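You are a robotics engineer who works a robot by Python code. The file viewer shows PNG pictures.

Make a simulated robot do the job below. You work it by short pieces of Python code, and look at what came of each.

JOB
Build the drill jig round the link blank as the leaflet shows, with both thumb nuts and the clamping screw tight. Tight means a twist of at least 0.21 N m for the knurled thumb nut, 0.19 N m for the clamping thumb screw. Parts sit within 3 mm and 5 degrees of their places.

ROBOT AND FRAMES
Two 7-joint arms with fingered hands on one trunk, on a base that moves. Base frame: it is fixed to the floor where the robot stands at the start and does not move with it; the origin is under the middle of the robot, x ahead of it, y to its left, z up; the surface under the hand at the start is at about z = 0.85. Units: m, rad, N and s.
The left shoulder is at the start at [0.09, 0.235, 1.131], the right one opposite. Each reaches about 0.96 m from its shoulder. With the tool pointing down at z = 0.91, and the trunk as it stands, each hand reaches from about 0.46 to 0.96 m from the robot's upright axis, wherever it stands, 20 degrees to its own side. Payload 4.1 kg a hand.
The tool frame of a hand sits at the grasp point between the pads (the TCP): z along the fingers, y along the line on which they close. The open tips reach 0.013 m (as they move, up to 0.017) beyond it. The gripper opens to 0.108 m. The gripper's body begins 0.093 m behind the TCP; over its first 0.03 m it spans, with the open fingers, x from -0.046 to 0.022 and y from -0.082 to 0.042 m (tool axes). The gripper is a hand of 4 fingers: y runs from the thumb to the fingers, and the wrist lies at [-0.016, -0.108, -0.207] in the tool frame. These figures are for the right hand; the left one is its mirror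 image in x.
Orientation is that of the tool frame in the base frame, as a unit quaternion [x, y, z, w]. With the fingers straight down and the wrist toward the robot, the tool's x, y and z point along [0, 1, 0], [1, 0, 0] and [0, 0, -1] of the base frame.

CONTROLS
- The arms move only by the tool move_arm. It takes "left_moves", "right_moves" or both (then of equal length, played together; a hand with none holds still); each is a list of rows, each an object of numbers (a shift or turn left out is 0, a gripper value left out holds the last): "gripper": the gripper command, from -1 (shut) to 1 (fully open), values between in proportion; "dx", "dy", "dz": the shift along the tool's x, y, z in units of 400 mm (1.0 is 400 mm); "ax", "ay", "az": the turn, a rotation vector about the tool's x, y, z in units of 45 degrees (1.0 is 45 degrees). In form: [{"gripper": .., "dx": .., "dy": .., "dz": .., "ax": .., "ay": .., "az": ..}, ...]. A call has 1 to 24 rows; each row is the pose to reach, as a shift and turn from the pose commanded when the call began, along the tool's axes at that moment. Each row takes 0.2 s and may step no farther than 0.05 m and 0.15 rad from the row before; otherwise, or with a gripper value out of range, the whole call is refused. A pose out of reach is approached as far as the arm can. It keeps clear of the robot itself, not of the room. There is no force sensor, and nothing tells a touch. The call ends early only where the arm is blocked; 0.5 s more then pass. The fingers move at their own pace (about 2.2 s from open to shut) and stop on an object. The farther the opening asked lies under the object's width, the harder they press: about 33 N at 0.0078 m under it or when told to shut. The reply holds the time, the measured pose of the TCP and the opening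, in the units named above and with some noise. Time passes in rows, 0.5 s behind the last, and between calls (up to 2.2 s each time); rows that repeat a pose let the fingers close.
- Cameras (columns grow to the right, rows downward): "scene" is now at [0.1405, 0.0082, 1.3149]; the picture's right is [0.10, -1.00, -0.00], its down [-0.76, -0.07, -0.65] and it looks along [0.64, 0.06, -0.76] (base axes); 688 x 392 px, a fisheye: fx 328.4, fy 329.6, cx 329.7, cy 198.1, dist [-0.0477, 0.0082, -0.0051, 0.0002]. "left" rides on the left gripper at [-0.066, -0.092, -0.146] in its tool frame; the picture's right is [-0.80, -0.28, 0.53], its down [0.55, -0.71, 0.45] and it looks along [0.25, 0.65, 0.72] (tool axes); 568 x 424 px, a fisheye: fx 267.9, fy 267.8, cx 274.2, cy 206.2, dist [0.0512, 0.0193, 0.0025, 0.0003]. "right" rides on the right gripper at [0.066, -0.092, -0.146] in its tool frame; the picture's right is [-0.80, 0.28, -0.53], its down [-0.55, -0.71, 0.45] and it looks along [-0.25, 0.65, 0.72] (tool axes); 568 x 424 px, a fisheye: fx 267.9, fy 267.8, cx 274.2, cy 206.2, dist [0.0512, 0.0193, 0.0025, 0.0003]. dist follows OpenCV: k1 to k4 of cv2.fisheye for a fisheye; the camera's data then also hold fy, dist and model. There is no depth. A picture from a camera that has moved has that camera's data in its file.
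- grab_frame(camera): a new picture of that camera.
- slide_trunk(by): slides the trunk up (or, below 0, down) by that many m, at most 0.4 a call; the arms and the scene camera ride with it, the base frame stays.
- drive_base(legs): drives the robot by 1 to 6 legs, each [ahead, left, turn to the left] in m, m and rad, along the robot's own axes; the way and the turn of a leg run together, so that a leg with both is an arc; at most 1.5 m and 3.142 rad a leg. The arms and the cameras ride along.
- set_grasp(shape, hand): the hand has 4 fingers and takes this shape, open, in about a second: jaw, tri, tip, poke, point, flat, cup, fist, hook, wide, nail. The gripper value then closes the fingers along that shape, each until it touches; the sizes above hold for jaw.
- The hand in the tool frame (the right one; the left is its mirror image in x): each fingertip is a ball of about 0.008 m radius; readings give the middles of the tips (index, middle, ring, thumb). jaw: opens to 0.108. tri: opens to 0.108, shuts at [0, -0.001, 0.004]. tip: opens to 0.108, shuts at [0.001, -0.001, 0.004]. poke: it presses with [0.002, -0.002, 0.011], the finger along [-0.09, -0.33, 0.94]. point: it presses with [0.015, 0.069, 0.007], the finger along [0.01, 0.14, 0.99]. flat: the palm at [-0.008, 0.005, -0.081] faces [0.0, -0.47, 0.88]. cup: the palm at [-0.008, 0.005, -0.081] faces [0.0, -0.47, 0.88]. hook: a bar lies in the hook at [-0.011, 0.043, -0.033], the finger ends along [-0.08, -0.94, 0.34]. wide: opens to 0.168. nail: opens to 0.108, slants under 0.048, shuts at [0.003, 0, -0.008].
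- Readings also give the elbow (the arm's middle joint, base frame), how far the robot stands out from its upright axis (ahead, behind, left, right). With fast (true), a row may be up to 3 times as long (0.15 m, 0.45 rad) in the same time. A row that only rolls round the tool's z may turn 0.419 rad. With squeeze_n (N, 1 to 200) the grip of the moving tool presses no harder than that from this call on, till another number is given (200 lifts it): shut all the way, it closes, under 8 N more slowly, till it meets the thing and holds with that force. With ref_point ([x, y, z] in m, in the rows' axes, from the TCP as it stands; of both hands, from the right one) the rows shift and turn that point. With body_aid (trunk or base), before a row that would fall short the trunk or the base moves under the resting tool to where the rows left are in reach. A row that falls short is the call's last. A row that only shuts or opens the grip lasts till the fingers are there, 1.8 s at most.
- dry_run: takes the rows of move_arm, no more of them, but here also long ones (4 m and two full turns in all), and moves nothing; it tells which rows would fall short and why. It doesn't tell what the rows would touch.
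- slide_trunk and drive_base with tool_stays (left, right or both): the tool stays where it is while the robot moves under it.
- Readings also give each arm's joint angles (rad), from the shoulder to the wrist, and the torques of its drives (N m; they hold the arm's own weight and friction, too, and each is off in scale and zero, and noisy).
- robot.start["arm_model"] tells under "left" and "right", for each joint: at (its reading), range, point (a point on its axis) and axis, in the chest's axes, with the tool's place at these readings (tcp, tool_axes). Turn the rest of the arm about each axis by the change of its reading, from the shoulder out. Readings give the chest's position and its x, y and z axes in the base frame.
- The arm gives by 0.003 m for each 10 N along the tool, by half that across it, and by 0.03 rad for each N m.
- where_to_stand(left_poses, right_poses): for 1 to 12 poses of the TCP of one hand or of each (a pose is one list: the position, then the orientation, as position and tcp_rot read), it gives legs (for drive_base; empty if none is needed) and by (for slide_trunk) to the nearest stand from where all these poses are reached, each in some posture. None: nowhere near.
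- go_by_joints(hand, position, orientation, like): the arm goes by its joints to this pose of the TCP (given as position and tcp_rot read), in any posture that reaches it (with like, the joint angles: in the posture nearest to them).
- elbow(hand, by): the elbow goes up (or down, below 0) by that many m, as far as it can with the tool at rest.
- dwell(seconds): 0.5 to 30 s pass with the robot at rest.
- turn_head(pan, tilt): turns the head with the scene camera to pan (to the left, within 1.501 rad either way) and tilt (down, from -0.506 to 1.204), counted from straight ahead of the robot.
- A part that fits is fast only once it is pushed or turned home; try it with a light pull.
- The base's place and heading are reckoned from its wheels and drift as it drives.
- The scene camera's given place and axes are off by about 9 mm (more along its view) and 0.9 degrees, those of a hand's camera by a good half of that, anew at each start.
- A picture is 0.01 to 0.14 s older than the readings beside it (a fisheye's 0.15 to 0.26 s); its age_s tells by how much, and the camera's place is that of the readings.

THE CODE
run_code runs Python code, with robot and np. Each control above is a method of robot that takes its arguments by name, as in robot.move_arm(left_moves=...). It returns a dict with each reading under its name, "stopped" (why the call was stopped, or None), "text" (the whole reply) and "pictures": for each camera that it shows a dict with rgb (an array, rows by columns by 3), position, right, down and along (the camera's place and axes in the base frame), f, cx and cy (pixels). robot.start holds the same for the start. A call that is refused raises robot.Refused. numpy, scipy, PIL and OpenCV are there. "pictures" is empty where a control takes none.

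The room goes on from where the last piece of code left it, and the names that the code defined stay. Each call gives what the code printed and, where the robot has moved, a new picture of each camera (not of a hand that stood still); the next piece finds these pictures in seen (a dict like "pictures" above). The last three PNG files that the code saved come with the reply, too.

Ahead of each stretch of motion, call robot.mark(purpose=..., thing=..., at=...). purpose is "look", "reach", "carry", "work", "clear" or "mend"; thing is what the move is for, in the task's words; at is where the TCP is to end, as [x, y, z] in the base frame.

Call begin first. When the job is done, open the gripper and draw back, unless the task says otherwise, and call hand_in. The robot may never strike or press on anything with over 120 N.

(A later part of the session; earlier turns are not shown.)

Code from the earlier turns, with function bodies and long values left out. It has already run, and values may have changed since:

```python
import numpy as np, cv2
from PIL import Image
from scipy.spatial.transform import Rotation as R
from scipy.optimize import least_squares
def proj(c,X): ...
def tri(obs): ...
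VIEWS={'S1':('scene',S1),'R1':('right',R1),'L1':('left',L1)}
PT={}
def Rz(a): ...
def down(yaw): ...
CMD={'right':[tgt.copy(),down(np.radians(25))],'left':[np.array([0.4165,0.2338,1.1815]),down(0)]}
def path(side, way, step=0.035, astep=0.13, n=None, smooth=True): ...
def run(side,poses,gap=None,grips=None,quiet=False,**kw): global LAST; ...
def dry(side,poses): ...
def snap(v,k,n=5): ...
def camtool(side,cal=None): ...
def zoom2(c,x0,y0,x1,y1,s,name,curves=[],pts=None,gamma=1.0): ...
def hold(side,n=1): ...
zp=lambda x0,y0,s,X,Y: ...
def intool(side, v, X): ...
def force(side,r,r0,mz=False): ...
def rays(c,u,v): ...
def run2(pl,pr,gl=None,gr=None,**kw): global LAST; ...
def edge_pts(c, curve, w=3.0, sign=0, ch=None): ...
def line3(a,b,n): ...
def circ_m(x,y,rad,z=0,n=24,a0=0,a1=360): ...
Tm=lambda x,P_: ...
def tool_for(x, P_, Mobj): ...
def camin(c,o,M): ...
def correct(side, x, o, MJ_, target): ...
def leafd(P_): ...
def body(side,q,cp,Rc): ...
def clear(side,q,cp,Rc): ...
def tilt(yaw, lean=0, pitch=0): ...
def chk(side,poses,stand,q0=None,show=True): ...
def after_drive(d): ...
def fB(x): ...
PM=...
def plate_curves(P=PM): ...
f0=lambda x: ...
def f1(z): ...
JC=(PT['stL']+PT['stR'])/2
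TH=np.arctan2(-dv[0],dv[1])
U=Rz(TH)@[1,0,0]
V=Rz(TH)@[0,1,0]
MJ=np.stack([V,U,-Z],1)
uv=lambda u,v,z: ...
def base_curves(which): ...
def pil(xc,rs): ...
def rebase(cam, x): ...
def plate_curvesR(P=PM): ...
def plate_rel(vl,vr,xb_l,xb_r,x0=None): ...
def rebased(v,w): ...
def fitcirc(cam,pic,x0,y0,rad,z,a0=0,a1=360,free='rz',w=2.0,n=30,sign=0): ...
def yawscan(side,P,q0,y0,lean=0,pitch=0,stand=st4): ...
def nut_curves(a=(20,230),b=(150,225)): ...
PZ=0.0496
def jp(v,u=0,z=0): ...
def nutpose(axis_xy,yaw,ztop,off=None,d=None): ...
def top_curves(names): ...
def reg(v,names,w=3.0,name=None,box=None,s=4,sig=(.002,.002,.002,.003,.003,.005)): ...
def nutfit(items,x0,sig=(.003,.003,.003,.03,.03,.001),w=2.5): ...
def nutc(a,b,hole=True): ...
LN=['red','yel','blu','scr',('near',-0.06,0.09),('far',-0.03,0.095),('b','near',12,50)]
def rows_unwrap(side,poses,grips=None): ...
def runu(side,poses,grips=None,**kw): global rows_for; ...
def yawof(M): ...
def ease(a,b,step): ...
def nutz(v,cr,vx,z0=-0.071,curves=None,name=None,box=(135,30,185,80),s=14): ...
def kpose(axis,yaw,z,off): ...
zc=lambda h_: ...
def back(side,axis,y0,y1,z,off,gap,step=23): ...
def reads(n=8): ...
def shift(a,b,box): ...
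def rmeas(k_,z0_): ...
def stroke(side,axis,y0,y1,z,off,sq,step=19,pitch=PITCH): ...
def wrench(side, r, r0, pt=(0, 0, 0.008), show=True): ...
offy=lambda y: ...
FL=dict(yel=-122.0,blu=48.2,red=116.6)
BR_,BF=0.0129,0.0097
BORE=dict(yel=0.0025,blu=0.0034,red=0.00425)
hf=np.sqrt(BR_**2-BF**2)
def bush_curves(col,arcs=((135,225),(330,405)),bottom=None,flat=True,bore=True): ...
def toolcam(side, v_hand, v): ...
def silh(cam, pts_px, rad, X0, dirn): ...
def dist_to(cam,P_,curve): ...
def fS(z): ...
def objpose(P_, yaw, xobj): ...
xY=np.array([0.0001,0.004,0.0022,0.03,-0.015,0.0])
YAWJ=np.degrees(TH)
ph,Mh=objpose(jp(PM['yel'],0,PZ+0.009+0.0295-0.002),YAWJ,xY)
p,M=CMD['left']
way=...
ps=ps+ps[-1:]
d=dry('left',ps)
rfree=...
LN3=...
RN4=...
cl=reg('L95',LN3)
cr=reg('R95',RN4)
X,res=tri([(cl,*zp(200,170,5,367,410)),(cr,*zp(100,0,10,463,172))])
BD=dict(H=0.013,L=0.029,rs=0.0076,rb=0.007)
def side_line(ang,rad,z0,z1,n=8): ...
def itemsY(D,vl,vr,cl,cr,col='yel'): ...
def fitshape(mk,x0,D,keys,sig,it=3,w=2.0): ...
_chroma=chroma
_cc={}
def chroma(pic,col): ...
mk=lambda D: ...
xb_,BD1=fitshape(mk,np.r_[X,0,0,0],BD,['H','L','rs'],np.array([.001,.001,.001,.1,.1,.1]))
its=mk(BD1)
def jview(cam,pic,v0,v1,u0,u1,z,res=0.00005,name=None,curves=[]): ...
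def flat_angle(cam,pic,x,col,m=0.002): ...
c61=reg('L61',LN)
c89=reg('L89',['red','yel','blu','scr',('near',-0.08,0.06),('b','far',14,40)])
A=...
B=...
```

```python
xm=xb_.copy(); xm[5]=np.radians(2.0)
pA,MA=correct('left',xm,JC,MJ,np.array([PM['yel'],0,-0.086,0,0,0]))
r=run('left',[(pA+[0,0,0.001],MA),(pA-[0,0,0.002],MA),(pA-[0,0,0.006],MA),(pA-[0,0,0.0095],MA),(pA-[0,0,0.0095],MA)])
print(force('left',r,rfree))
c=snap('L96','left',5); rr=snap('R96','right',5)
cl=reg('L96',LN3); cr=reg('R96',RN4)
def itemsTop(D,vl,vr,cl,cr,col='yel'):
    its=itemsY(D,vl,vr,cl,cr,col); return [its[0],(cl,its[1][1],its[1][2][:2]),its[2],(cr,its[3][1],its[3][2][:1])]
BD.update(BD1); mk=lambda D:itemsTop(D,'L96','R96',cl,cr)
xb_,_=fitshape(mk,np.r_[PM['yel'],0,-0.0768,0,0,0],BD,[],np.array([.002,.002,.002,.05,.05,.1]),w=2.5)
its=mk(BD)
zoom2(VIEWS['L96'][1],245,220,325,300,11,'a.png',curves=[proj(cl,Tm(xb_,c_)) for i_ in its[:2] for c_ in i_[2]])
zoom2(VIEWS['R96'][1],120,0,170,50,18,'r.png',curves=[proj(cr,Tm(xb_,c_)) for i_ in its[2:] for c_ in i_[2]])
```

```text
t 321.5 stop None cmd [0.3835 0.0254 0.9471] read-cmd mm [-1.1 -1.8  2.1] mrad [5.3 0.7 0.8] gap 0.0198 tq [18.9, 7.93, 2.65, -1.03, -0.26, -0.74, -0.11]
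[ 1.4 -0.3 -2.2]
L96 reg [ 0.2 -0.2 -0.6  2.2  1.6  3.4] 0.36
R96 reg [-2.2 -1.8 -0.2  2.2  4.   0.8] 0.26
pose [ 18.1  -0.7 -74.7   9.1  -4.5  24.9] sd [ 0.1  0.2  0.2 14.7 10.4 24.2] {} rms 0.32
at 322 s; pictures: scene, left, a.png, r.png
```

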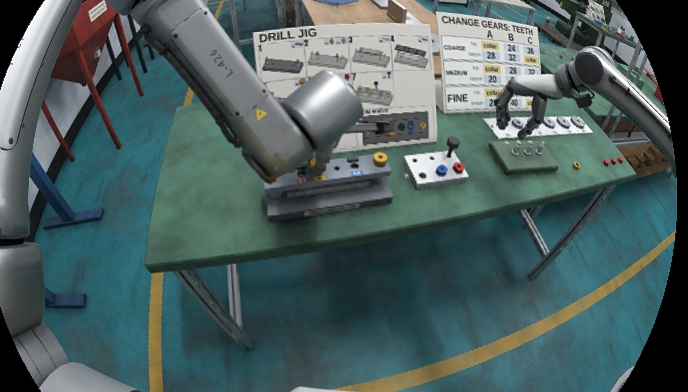

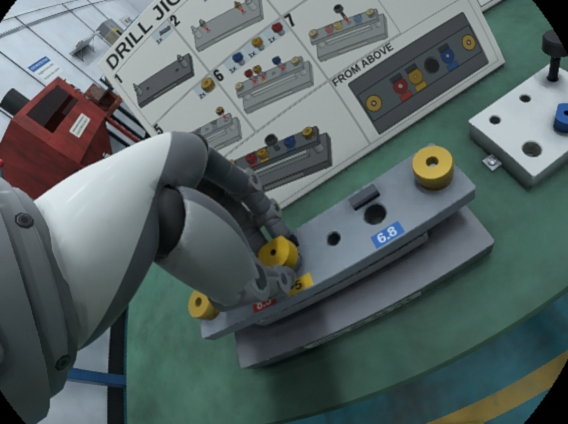

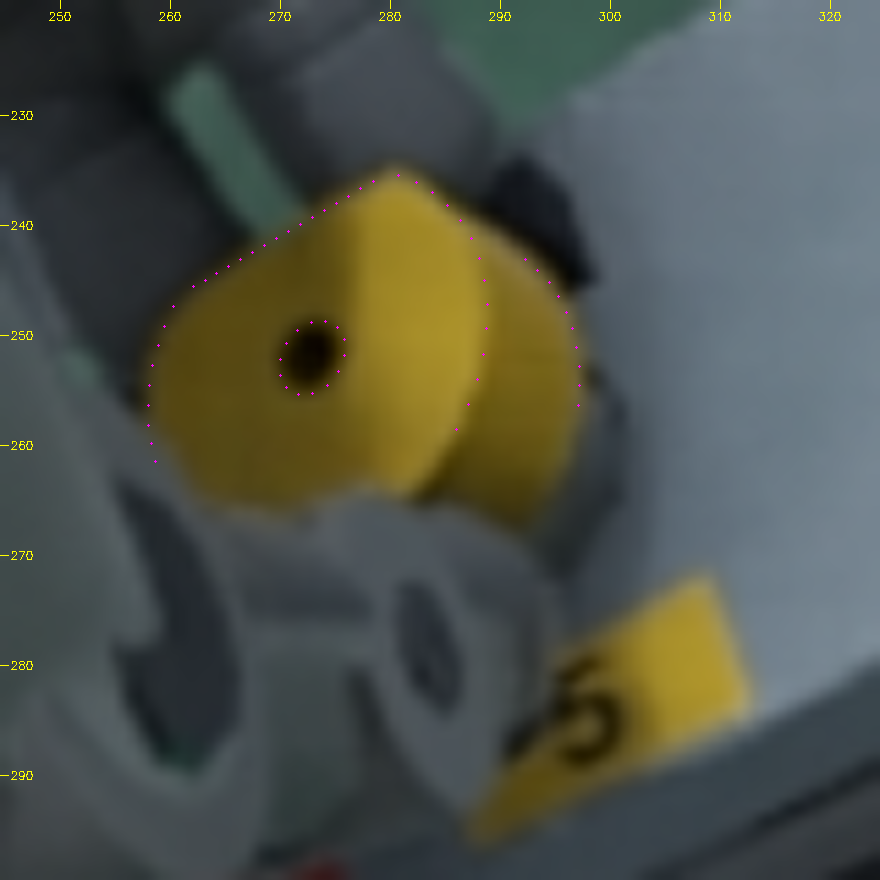

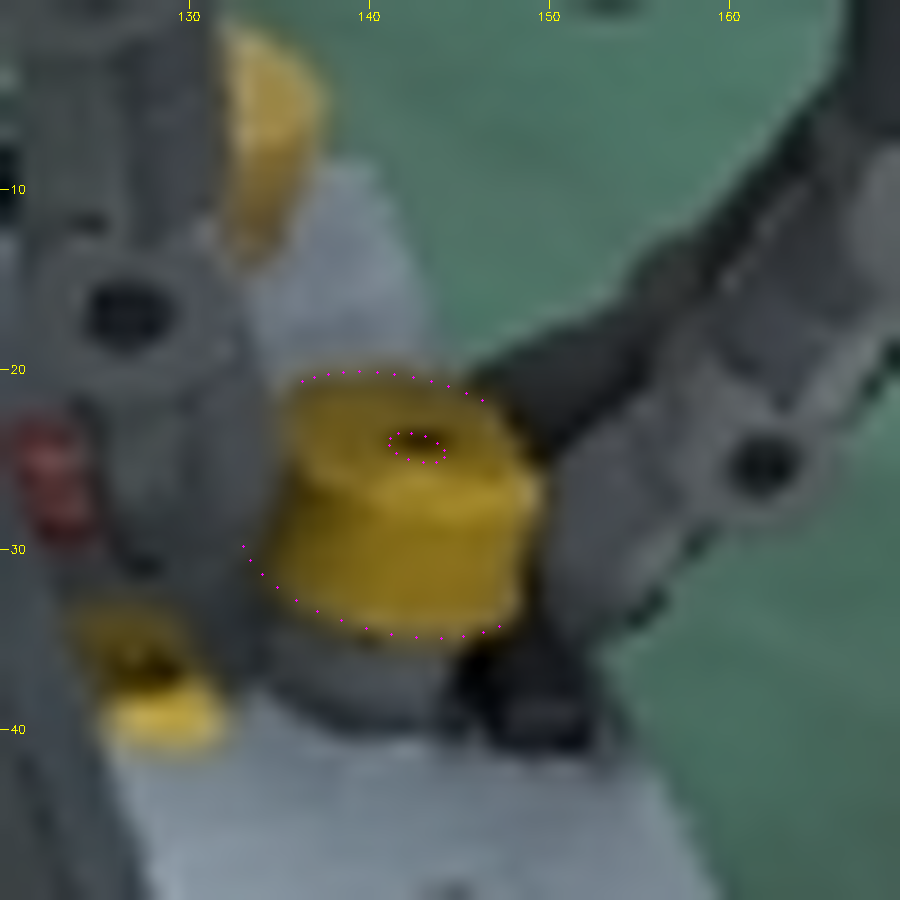

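```python
p,M=CMD['left']; cen=p+M@xY[:3]; Q=Rz(np.radians(0.8)); M2=Q@M; p2=cen+Q@(p-cen)+U*0.0004
r=run('left',[(p2-[0,0,0.003],M2),(p2-[0,0,0.0058],M2),(p2-[0,0,0.0058],M2)]); F=force('left',r,rfree); print(F)
if F[2]<4:
    r=run('left',hold('left',2),gap=0.032)
c=snap('L97','left',5); rr=snap('R97','right',5)
cl=reg('L97',LN3); cr=reg('R97',RN4)
zoom2(VIEWS['L97'][1],245,220,325,300,11,'a.png',curves=[proj(cl,Tm(np.r_[PM['yel'],0,-0.0616,0,0,0],c_)) for c_ in bush_curves('yel',arcs=((130,410),))])
zoom2(VIEWS['R97'][1],120,0,170,50,18,'r.png',curves=[proj(cr,Tm(np.r_[PM['yel'],0,-0.0616,0,0,0],c_)) for c_ in bush_curves('yel',arcs=((130,410),))])
```

```text
t 322.6 stop None cmd [0.3839 0.0255 0.9413] read-cmd mm [-0.7 -1.1  2.5] mrad [ 6.2  2.2 -3.2] gap 0.0193 tq [19.61, 7.61, 4.0, -1.1, -0.8, -0.63, 0.06]
[ 1.4  1.8 -4.2]
t 324.2 stop None cmd [0.3839 0.0255 0.9413] read-cmd mm [-0.2 -1.4  2.5] mrad [ 5.1  0.6 -3.2] gap 0.0305 tq [19.08, 7.13, 3.91, -0.55, -0.38, -0.64, -0.11]
L97 reg [ 0.9  0.7 -0.2  2.6  3.4  3.2] 0.37
R97 reg [-2.3 -1.6 -0.2  0.8  3.6  0.1] 0.33
at 324 s; pictures: scene, left, a.png, r.png
```

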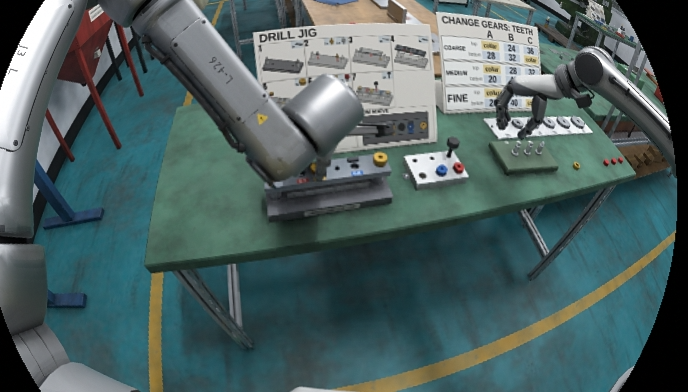

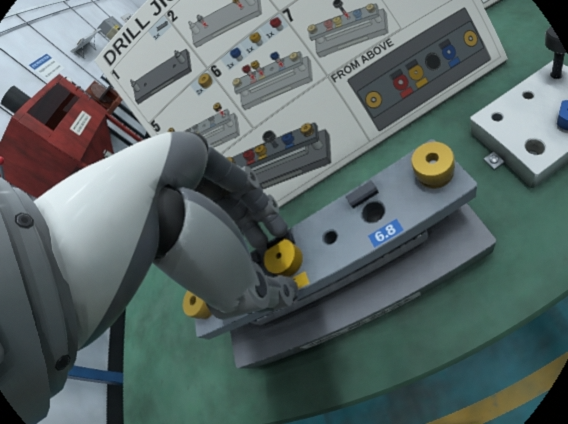

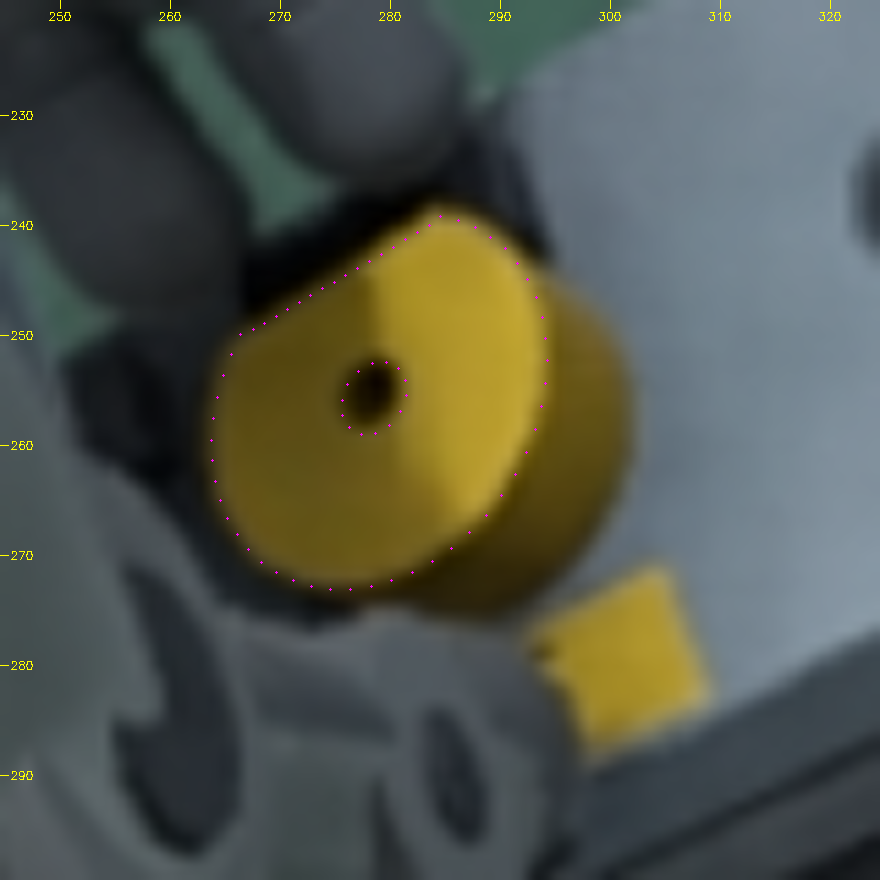

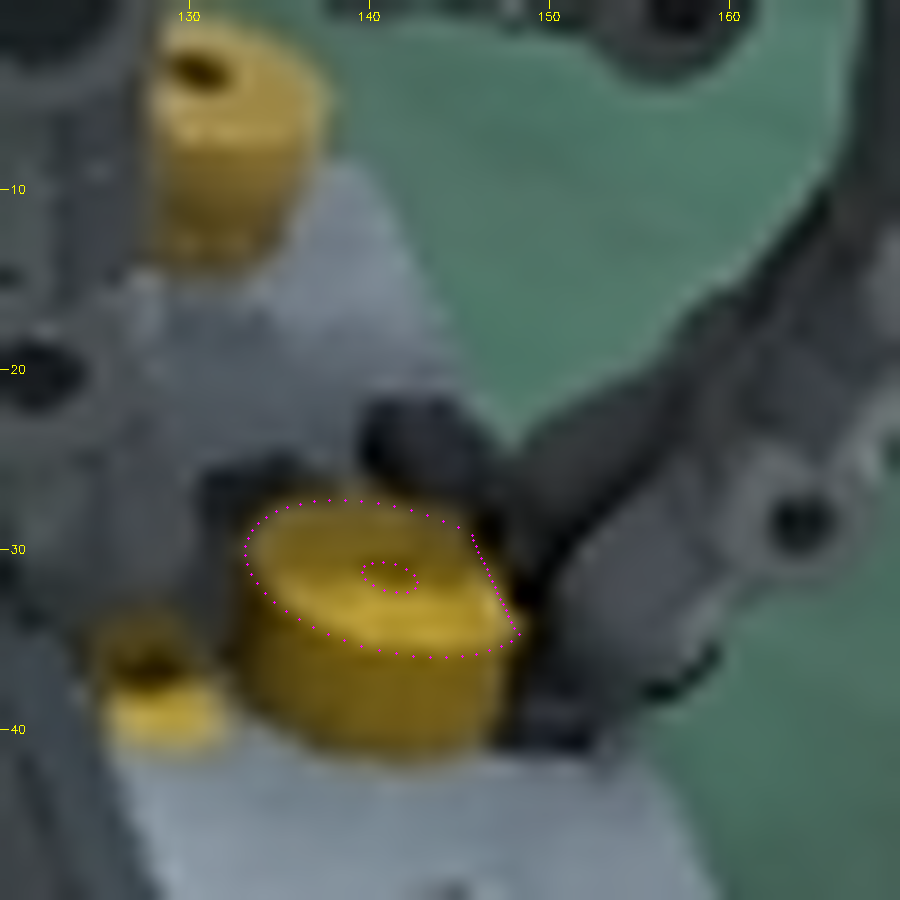

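```python
ctR=camtool('right'); offBR=np.array([-0.0005,0.0025,0.0])
p,M=CMD['left']; pk=jp(0.29,0.02); pk[2]=0.99
pl=path('left',[(p+[0,0,0.03],M),(p+V*0.05+[0,0,0.05],down(np.radians(10))),(pk,down(np.radians(-20)))],step=0.033)
phR,MhR=kpose(PT['blu'],FL['blu'],PT['blu'][2]+0.025,offBR)
pr=path('right',[(phR+[-0.005,-0.02,0.055],MhR),(phR+[0,0,0.025],MhR),(phR,MhR)],step=0.02); 
print(len(pl),len(pr)); d=dry('left',pl); d2=dry('right',pr)
if 'every row' in d['text'] and 'every row' in d2['text']:
    robot.mark(purpose='reach',thing='blue bush',at=PT['blu'].tolist())
    r=robot.set_grasp(shape='tri',hand='right'); LAST=r
    n=max(len(pl),len(pr))+1
    r=run2(pl+[pl[-1]]*(n-len(pl)),pr+[pr[-1]]*(n-len(pr)),gr=0.036,squeeze_n=12); rfree=r; print(r['right_fingertips'],r['right_joint angles'],r['left_joint angles'])
    c=snap('L98','left',6); rr=snap('R98','right',6)
    zoom2(rr,200,200,330,330,7,'r.png')
```

```text
11 11
every row is in reach
left fingertips at the last pose, as now bent (base frame): [[0.345, 0.273, 0.987], [0.352, 0.289, 0.988], [0.328, 0.317, 1.052], [0.304, 0.299, 0.989]]
every row is in reach
right fingertips at the last pose, as now bent (base frame): [[0.472, -0.216, 0.905], [0.486, -0.229, 0.905], [0.499, -0.239, 0.909], [0.451, -0.254, 0.905]]
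left t 328.6 stop None cmd [0.3262 0.2895 0.99  ] read-cmd mm [-0.7 -1.   2.9] mrad [ 0.   0.  -1.9] gap 0.0312
right t 328.6 stop None cmd [ 0.4641 -0.2386  0.9072] read-cmd mm [ 0.3 -0.2  1.5] mrad [ 0.7  1.9 -2.5] gap 0.0379
[[0.0092, 0.026, 0.0041], [-0.0089, 0.0259, 0.0039], [-0.0276, -0.0075, -0.0608], [-0.0008, -0.0254, 0.0028]] [1.096, 1.141, -1.183, 1.937, 1.29, -0.81, 0.253] [1.904, 1.705, -2.197, 2.429, 0.916, -0.627, 1.045]
at 329 s; pictures: scene, right, left, r.png
```

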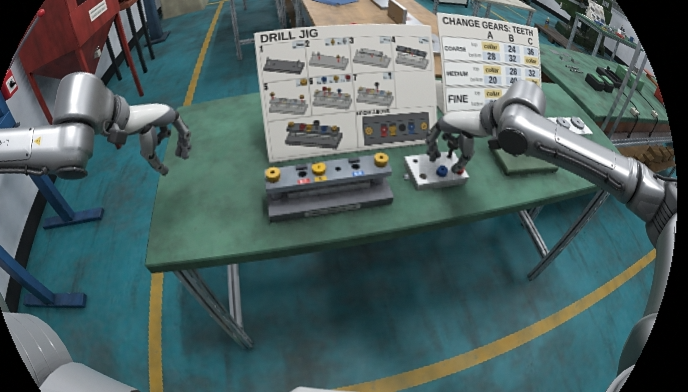

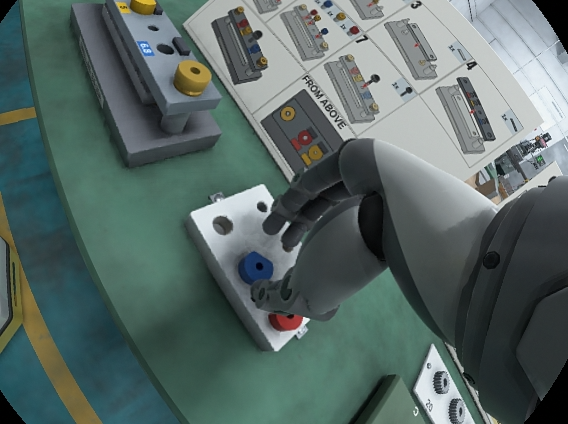

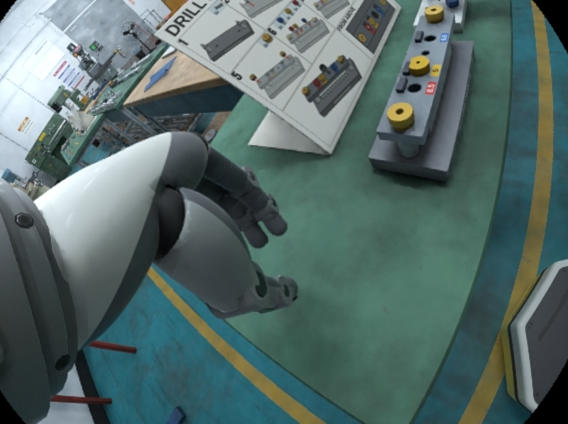

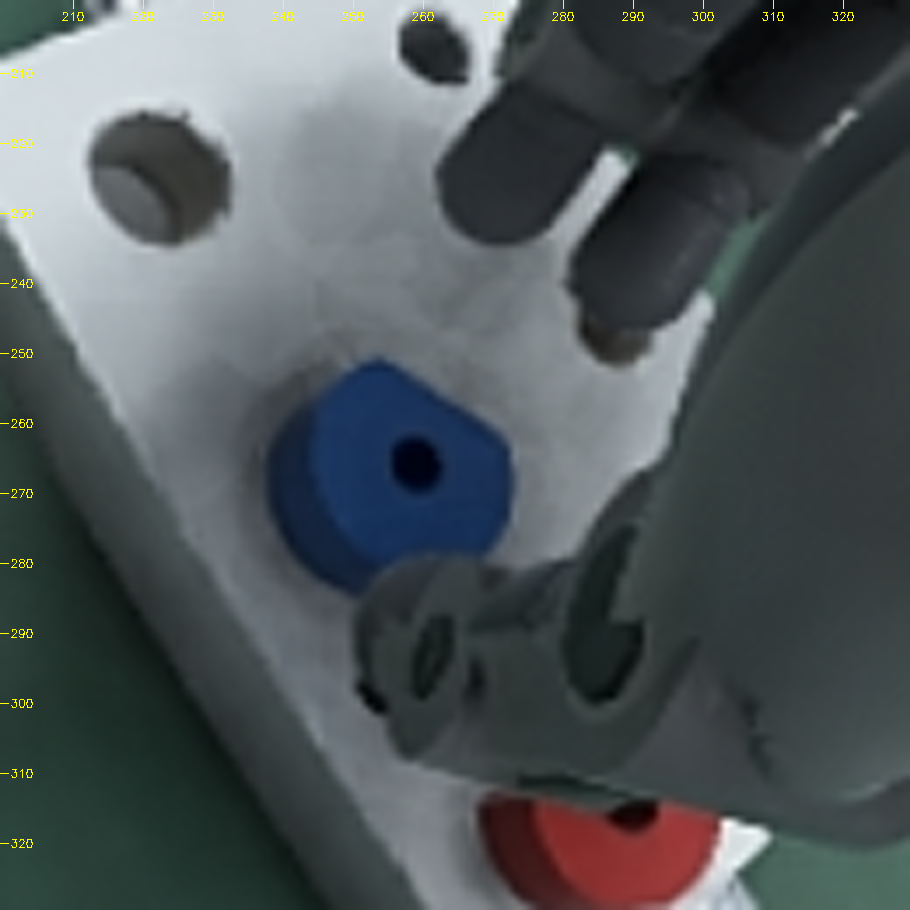

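```python
def bush_in_R(v,col,x0,sig,name='r.png',box=(225,230,305,305)):
    pic=VIEWS[v][1]
    mk=lambda D:[(ctR,chroma(pic,col),bush_curves(col,arcs=((135,200),),bore=False)+[circ_m(0,0,BR_,D['H'],10,-35,30)]),(ctR,pic,[circ_m(0,0,BR_,0,14,-45,45),circ_m(0,0,BORE[col],0,14)])]
    x,_=fitshape(mk,np.array(x0,float),BD,[],np.array(sig),w=3,it=4)
    zoom2(pic,*box,11,name,curves=[proj(ctR,Tm(x,c_)) for i_ in mk(BD) for c_ in i_[2]]); print('flat',flat_angle(ctR,pic,x,col)); return x
h=intool('right','R98',PT['blu']); print(h)
xB=bush_in_R('R98','blu',np.r_[h,0,0,0],[.003,.003,.0002,.003,.003,.1])
```

```text
[-0.0019  0.0043  0.027 ]
pose [-1.8  1.8 27.1  0.5 -0.8 61.6] sd [ 0.1  0.2  0.2  3.   3.1 26.3] {} rms 0.34
flat (np.float64(2.464923812442746), np.float64(0.2588673313031725))
at 329 s; pictures: r.png
```

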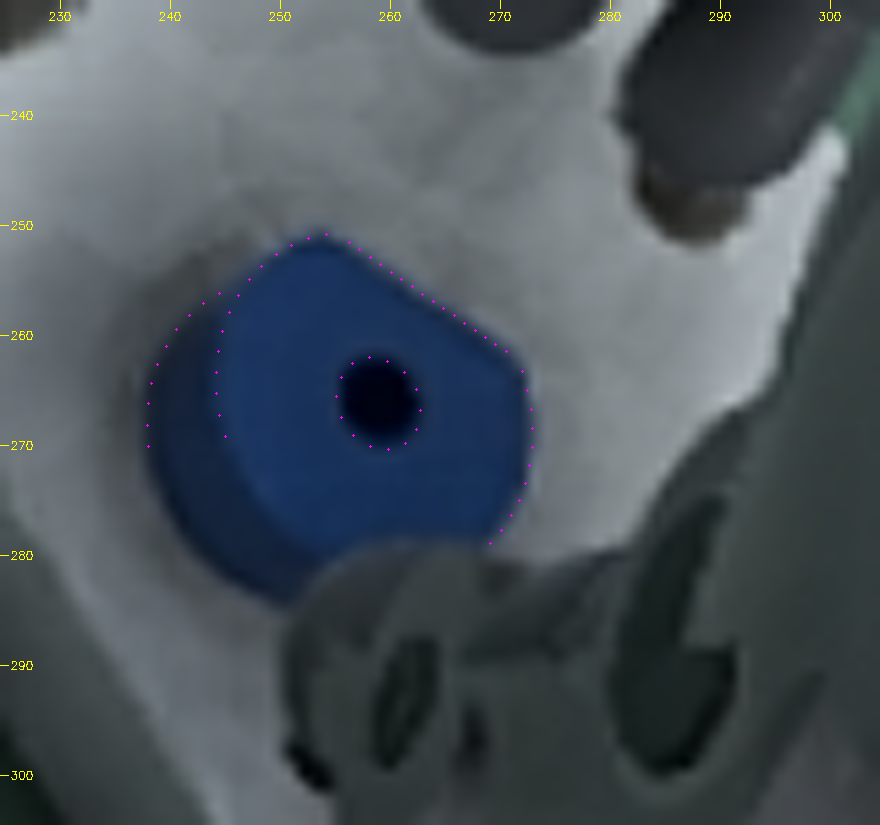

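```python
p,M=CMD['right']; M2=M@Rz(np.radians(2.5)); cen=p+M@xB[:3]; p2=cen-M2@np.array([-0.0003,0.0025,0.003])
r=run('right',path('right',[(p2+[0,0,0.015],M2),(p2,M2)],step=0.01),gap=0.033); F1=force('right',r,rfree); print(F1)
r=run('right',hold('right',2),gap=0.016,squeeze_n=12); print(force('right',r,rfree),r['right_fingertips'])
c=snap('R99','right',4); xB1=bush_in_R('R99','blu',np.r_[-0.0003,0.0025,0.003,0,0,0],[.003,.003,.001,.03,.03,.1],name='a.png',box=(235,220,315,295))
robot.mark(purpose='carry',thing='blue bush',at=jp(PM['blu'],0,0.07).tolist())
r=run('right',[(p2+[0,0,h_],M2) for h_ in(0.003,0.009,0.017,0.028,0.042,0.056,0.064,0.064)]); print(force('right',r,rfree),r['right_fingertips'])
c=snap('R100','right',5); xB2=bush_in_R('R100','blu',xB1,[.003,.003,.001,.05,.05,.1],box=(235,220,315,295))
```

```text
t 329.7 stop None cmd [ 0.4647 -0.2401  0.8831] read-cmd mm [-0.9  1.   2.7] mrad [-1.1  2.6 -4.6] gap 0.033 tq [17.0, 8.86, 9.29, 1.52, -1.02, 0.91, 0.01]
[ 0.5 -0.3  1.7]
t 330.8 stop None cmd [ 0.4647 -0.2401  0.8831] read-cmd mm [-1.3  0.8  2.3] mrad [-2.2  5.2 -4.6] gap 0.022 tq [17.74, 8.65, 9.37, 1.7, -1.17, 1.11, 0.03]
[-0.  -0.8  1. ] [[0.0091, 0.0168, 0.0036], [-0.0095, 0.016, 0.0042], [-0.0275, -0.0077, -0.0607], [0.0005, -0.018, 0.0019]]
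pose [  0.5   2.1   3.2  -8.  -27.2 -10.6] sd [ 0.3  0.5  0.7 17.5 13.3 24.3] {} rms 0.29
flat (np.float64(-0.3999834552542014), np.float64(0.27881833674874823))
t 332.9 stop None cmd [ 0.4647 -0.2401  0.9471] read-cmd mm [0.9 1.2 1.1] mrad [ 1.5  3.7 -3.8] gap 0.0175 tq [18.29, 8.52, 10.62, 1.26, -1.16, 1.15, 0.11]
[-0.1 -0.6  0.1] [[0.0091, 0.016, 0.0044], [-0.0095, 0.0152, 0.0042], [-0.0269, -0.0051, -0.0708], [-0.0014, -0.0183, 0.0033]]
pose [  1.7   2.9   2.8  37.8 -52.3 -40.8] sd [ 0.3  0.4  0.7 20.8 13.8 25.4] {} rms 0.29
flat (np.float64(-2.906938414179282), np.float64(0.2550899581520452))
at 333 s; pictures: scene, right, a.png, r.png
```

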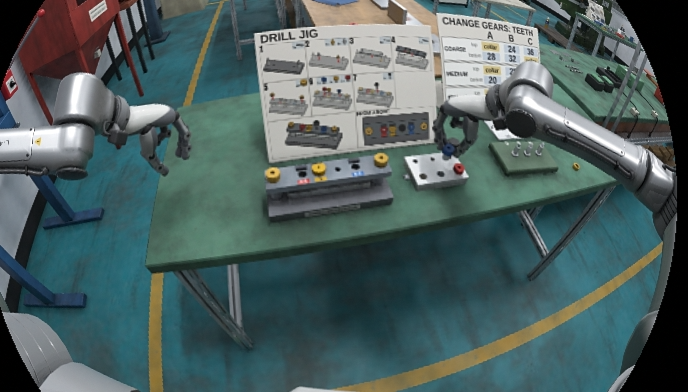

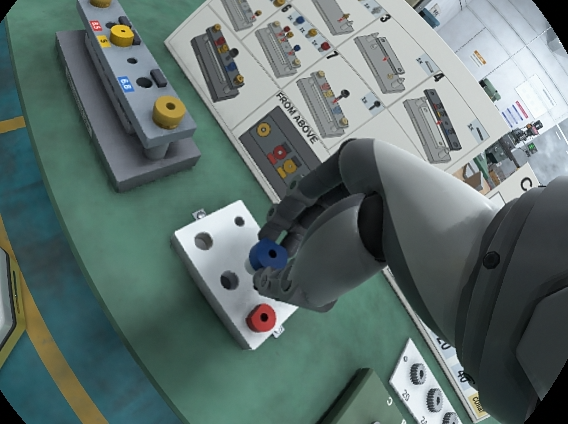

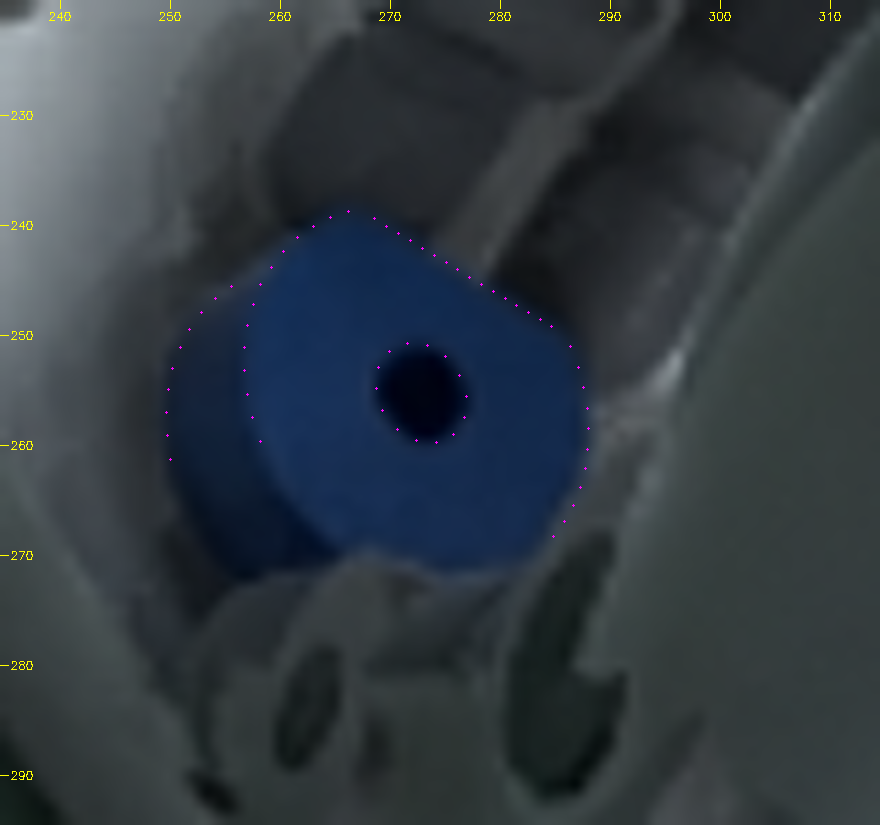

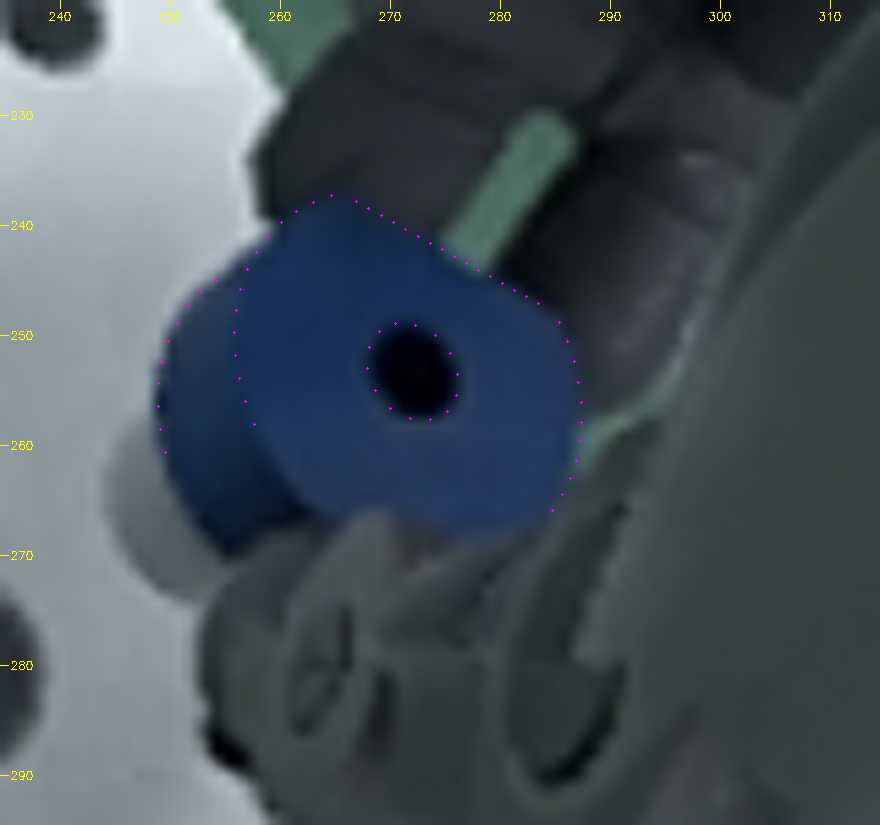

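```python
xBl=np.array([0.0015,0.0029,0.0028,0.035,-0.015,-0.04])
ph,Mh=objpose(jp(PM['blu'],0,PZ+0.008+0.030-0.0015),YAWJ,xBl)
p,M=CMD['right']
way=[(p+[-0.012,0.035,0.03],down(np.radians(41))),(np.r_[jp(-0.09)[:2],0.983],down(np.radians(24))),(ph+[0,-0.004,0.014],Mh),(ph,Mh)]
ps=path('right',way,step=0.028); ps=ps+ps[-1:]; print(len(ps))
r=run('right',ps); rfree=r; print(r['right_joint angles'],r['right_fingertips'])
c=snap('L101','left',6); rr=snap('R101','right',6); s=snap('S101','scene',6)
zoom2(rr,130,150,380,340,4,'r.png'); zoom2(c,380,0,480,100,9,'l.png'); zoom2(s,320,120,400,200,10,'s.png')
```

```text
11
t 336.4 stop None cmd [ 0.4062 -0.0472  0.9611] read-cmd mm [ 1.9 -0.1  0.8] mrad [ 2.4  1.6 -1.5] gap 0.0161 tq [19.63, 5.43, 9.65, 2.2, -1.67, 0.46, 0.08]
[1.26, 0.745, -1.26, 2.152, 0.731, -1.438, 1.442] [[0.0094, 0.0155, 0.004], [-0.0101, 0.0141, 0.0039], [-0.0274, -0.0047, -0.0697], [-0.0011, -0.0188, 0.0028]]
at 336 s; pictures: scene, right, r.png, l.png, s.png
```

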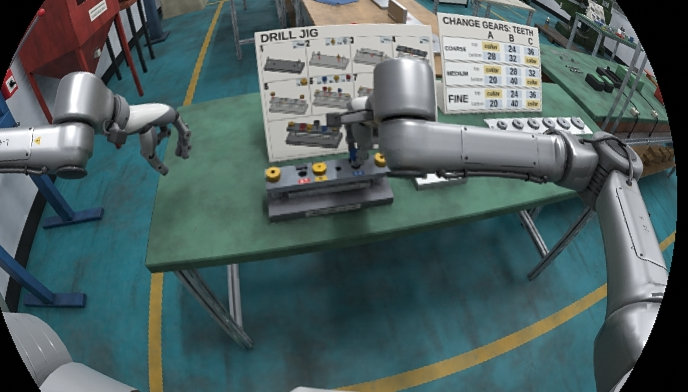

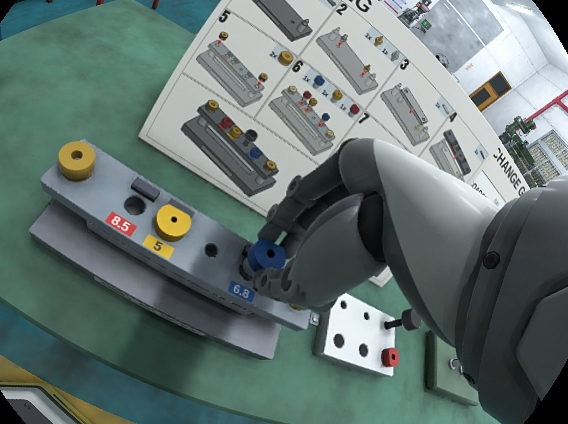

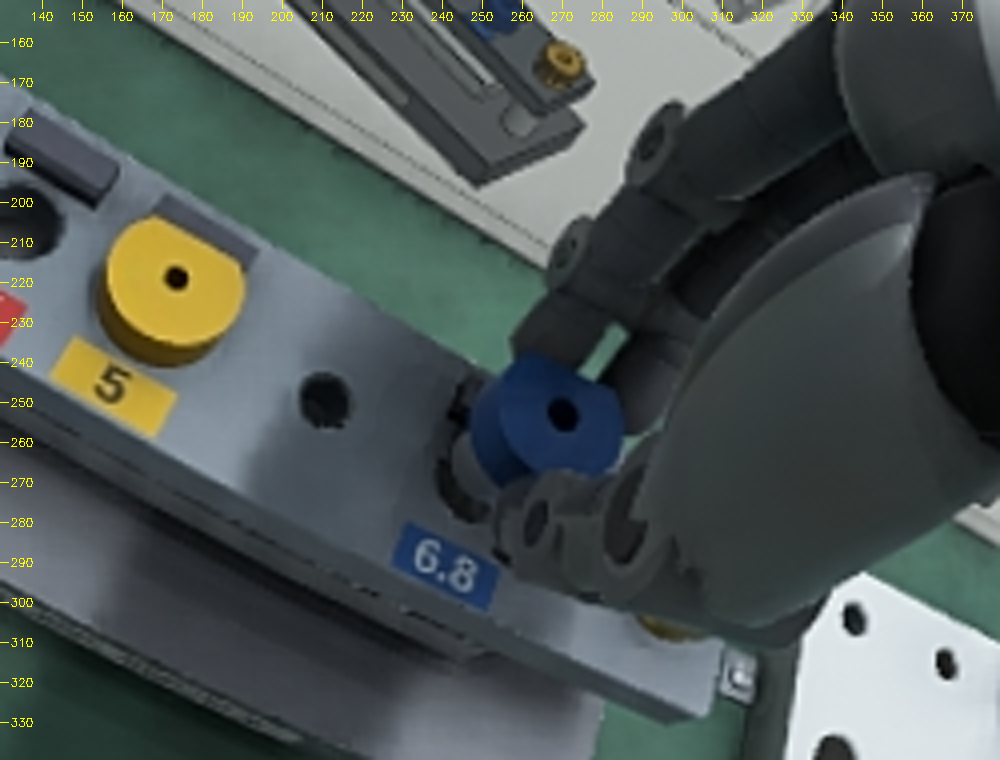

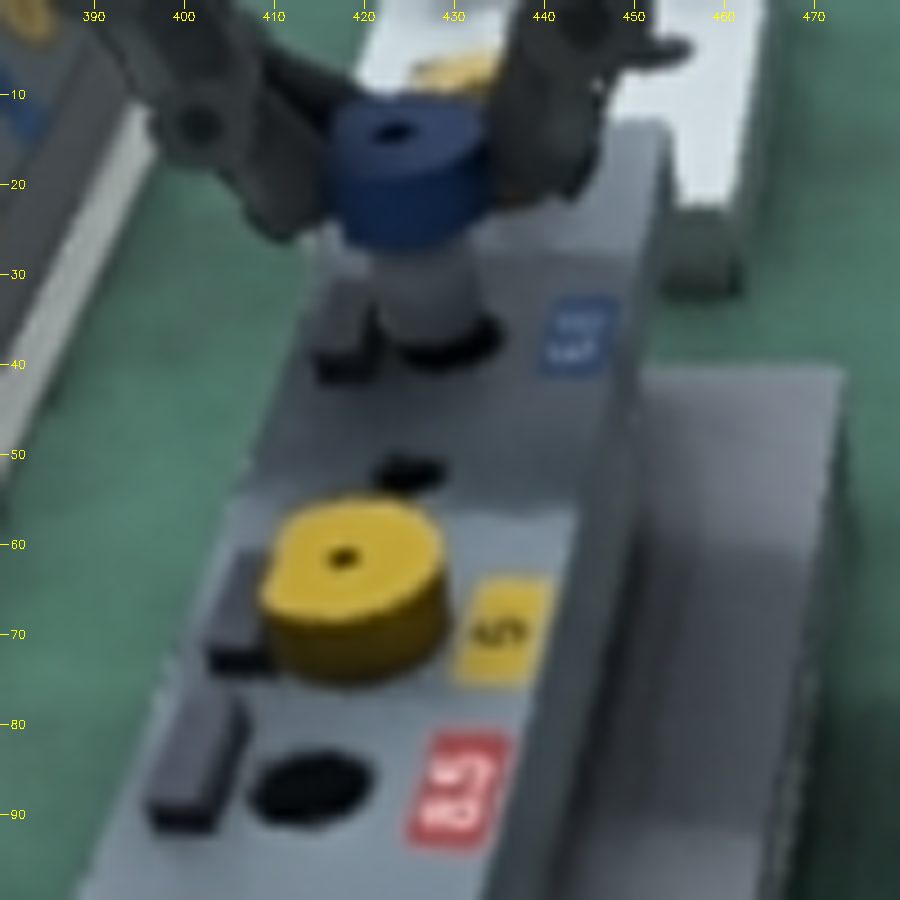

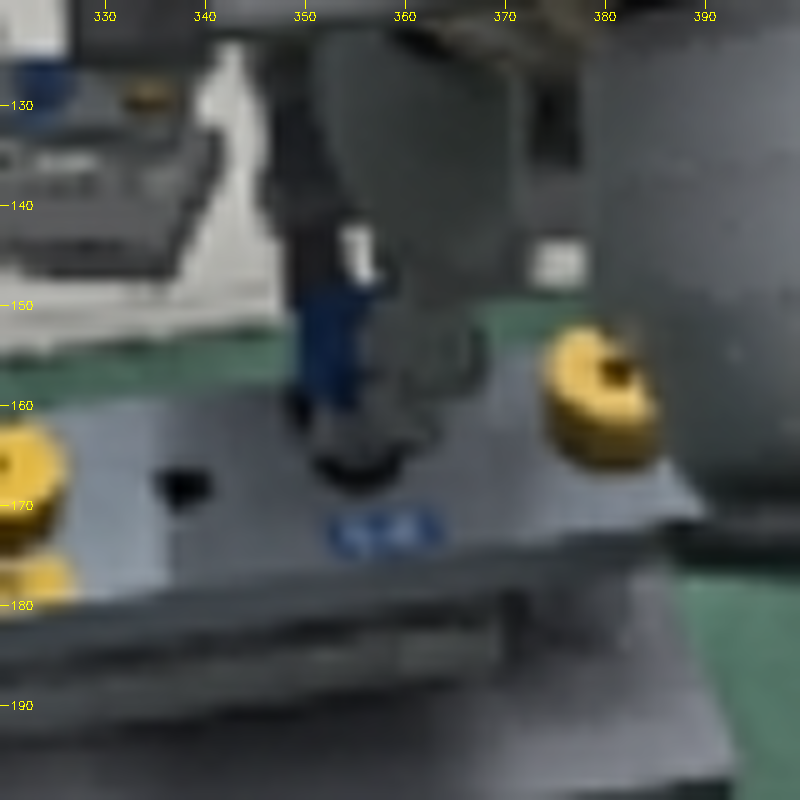

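```python
RB=['red','scr',('near',-0.118,0.115),('far',-0.03,0.085),('left',-0.02,0.0),('b','near',0,50),('b','left',0,8)]
LB=['red','scr',('near',-0.115,0.115),('far',-0.03,0.085),('left',-0.02,0.02),('b','near',0,50),('b','left',0,24),('b','right',0,7),('b','far',42,50)]
cr=reg('R101',RB); cl=reg('L101',LB)
X,res=tri([(cr,*zp(130,150,4,563,413)),(cl,*zp(380,0,9,394,131))]); print('top',X,res)
def cm(rad,z,n,a0,a1): return circ_m(0,0,rad,z,n,180-a1,180-a0)
def itemsM(D,vr,vl,cr,cl,col,shank=True):
    pr_,pl_=VIEWS[vr][1],VIEWS[vl][1]
    a=[(cr,chroma(pr_,col),bush_curves(col,arcs=((135,185),),bore=False)+[cm(BR_,D['H'],10,150,205)]),
       (cr,pr_,[cm(BR_,0,14,135,230),circ_m(0,0,BORE[col],0,14)]+([cm(D['rb'],D['L'],10,170,245)] if shank else [])),
       (cl,chroma(pl_,col),[cm(BR_,0,12,-40,40),cm(BR_,D['H'],14,140,270)]),
       (cl,pl_,[circ_m(0,0,BORE[col],0,12)]+([cm(D['rb'],D['L'],10,140,260),side_line(-105,D['rs'],0.018,0.025),side_line(75,D['rs'],0.02,0.026)] if shank else []))]
    return a
mk=lambda D:itemsM(D,'R101','L101',cr,cl,'blu')
xb_,BD2=fitshape(mk,np.r_[X,0,0,0],BD,['H','L','rs'],np.array([.001,.001,.001,.1,.1,.1]))
its=mk(BD2); print('tip',np.round(Tm(xb_,np.array([0,0,BD2['L']]))*1000,1),'flat',flat_angle(cr,VIEWS['R101'][1],xb_,'blu'))
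zoom2(VIEWS['R101'][1],225,220,305,300,11,'a.png',curves=[proj(cr,Tm(xb_,c_)) for i_ in its[:2] for c_ in i_[2]]+[proj(cr,circ_m(PM['blu'],0,PM['rB'],-PZ,30))])
zoom2(VIEWS['L101'][1],400,0,450,50,18,'l.png',curves=[proj(cl,Tm(xb_,c_)) for i_ in its[2:] for c_ in i_[2]]+[proj(cl,circ_m(PM['blu'],0,PM['rB'],-PZ,30))])
def seated(col,items,name=None):
    mk=lambda D:[(cam,VIEWS[v][1],bush_curves(col,arcs=((135,405),))) for v,cam in items]
    x,_=fitshape(mk,np.r_[PM[col],0,-0.0618,0,0,0],BD,[],np.array([.001,.001,.003,.02,.02,.1]))
    print(col,'flat',flat_angle(items[0][1],VIEWS[items[0][0]][1],x,col))
    if name: jview(items[0][1],VIEWS[items[0][0]][1],PM[col]-0.018,PM[col]+0.018,-0.018,0.024,x[2],name=name,curves=[line3([PM[col]-0.016,BF,0],[PM[col]+0.016,BF,0],30),circ_m(PM[col],0,BR_,0,40)])
    return x
xy_=seated('yel',[('R101',cr),('L101',cl)],'b.png')
```

```text
R101 reg [ 0.4 -1.6 -0.9  3.2  3.8  0.4] 0.35
L101 reg [ 1.7 -0.2 -0.   2.5  2.8  0.3] 0.34
top [-0.0519  0.0009 -0.0869] [array([-0.,  0.]), array([-0., -0.])]
pose [-52.3   1.  -86.1 -11.8  -6.9 -81.7] sd [ 0.1  0.1  0.2  7.6  7.1 24.3] {'H': np.float64(11.1), 'L': np.float64(31.2), 'rs': np.float64(7.6)} rms 0.31
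tip [-52.5   1.3 -54.9] flat (np.float64(-3.804788872713226), np.float64(0.2141070033543868))
pose [ 18.   -0.1 -62.2   1.8 -16.5 -28. ] sd [ 0.1  0.1  0.1  8.3  9.2 17.7] {} rms 0.22
yel flat (np.float64(-1.6524004355878048), np.float64(0.20295560657602998))
at 336 s; pictures: a.png, l.png, b.png
```

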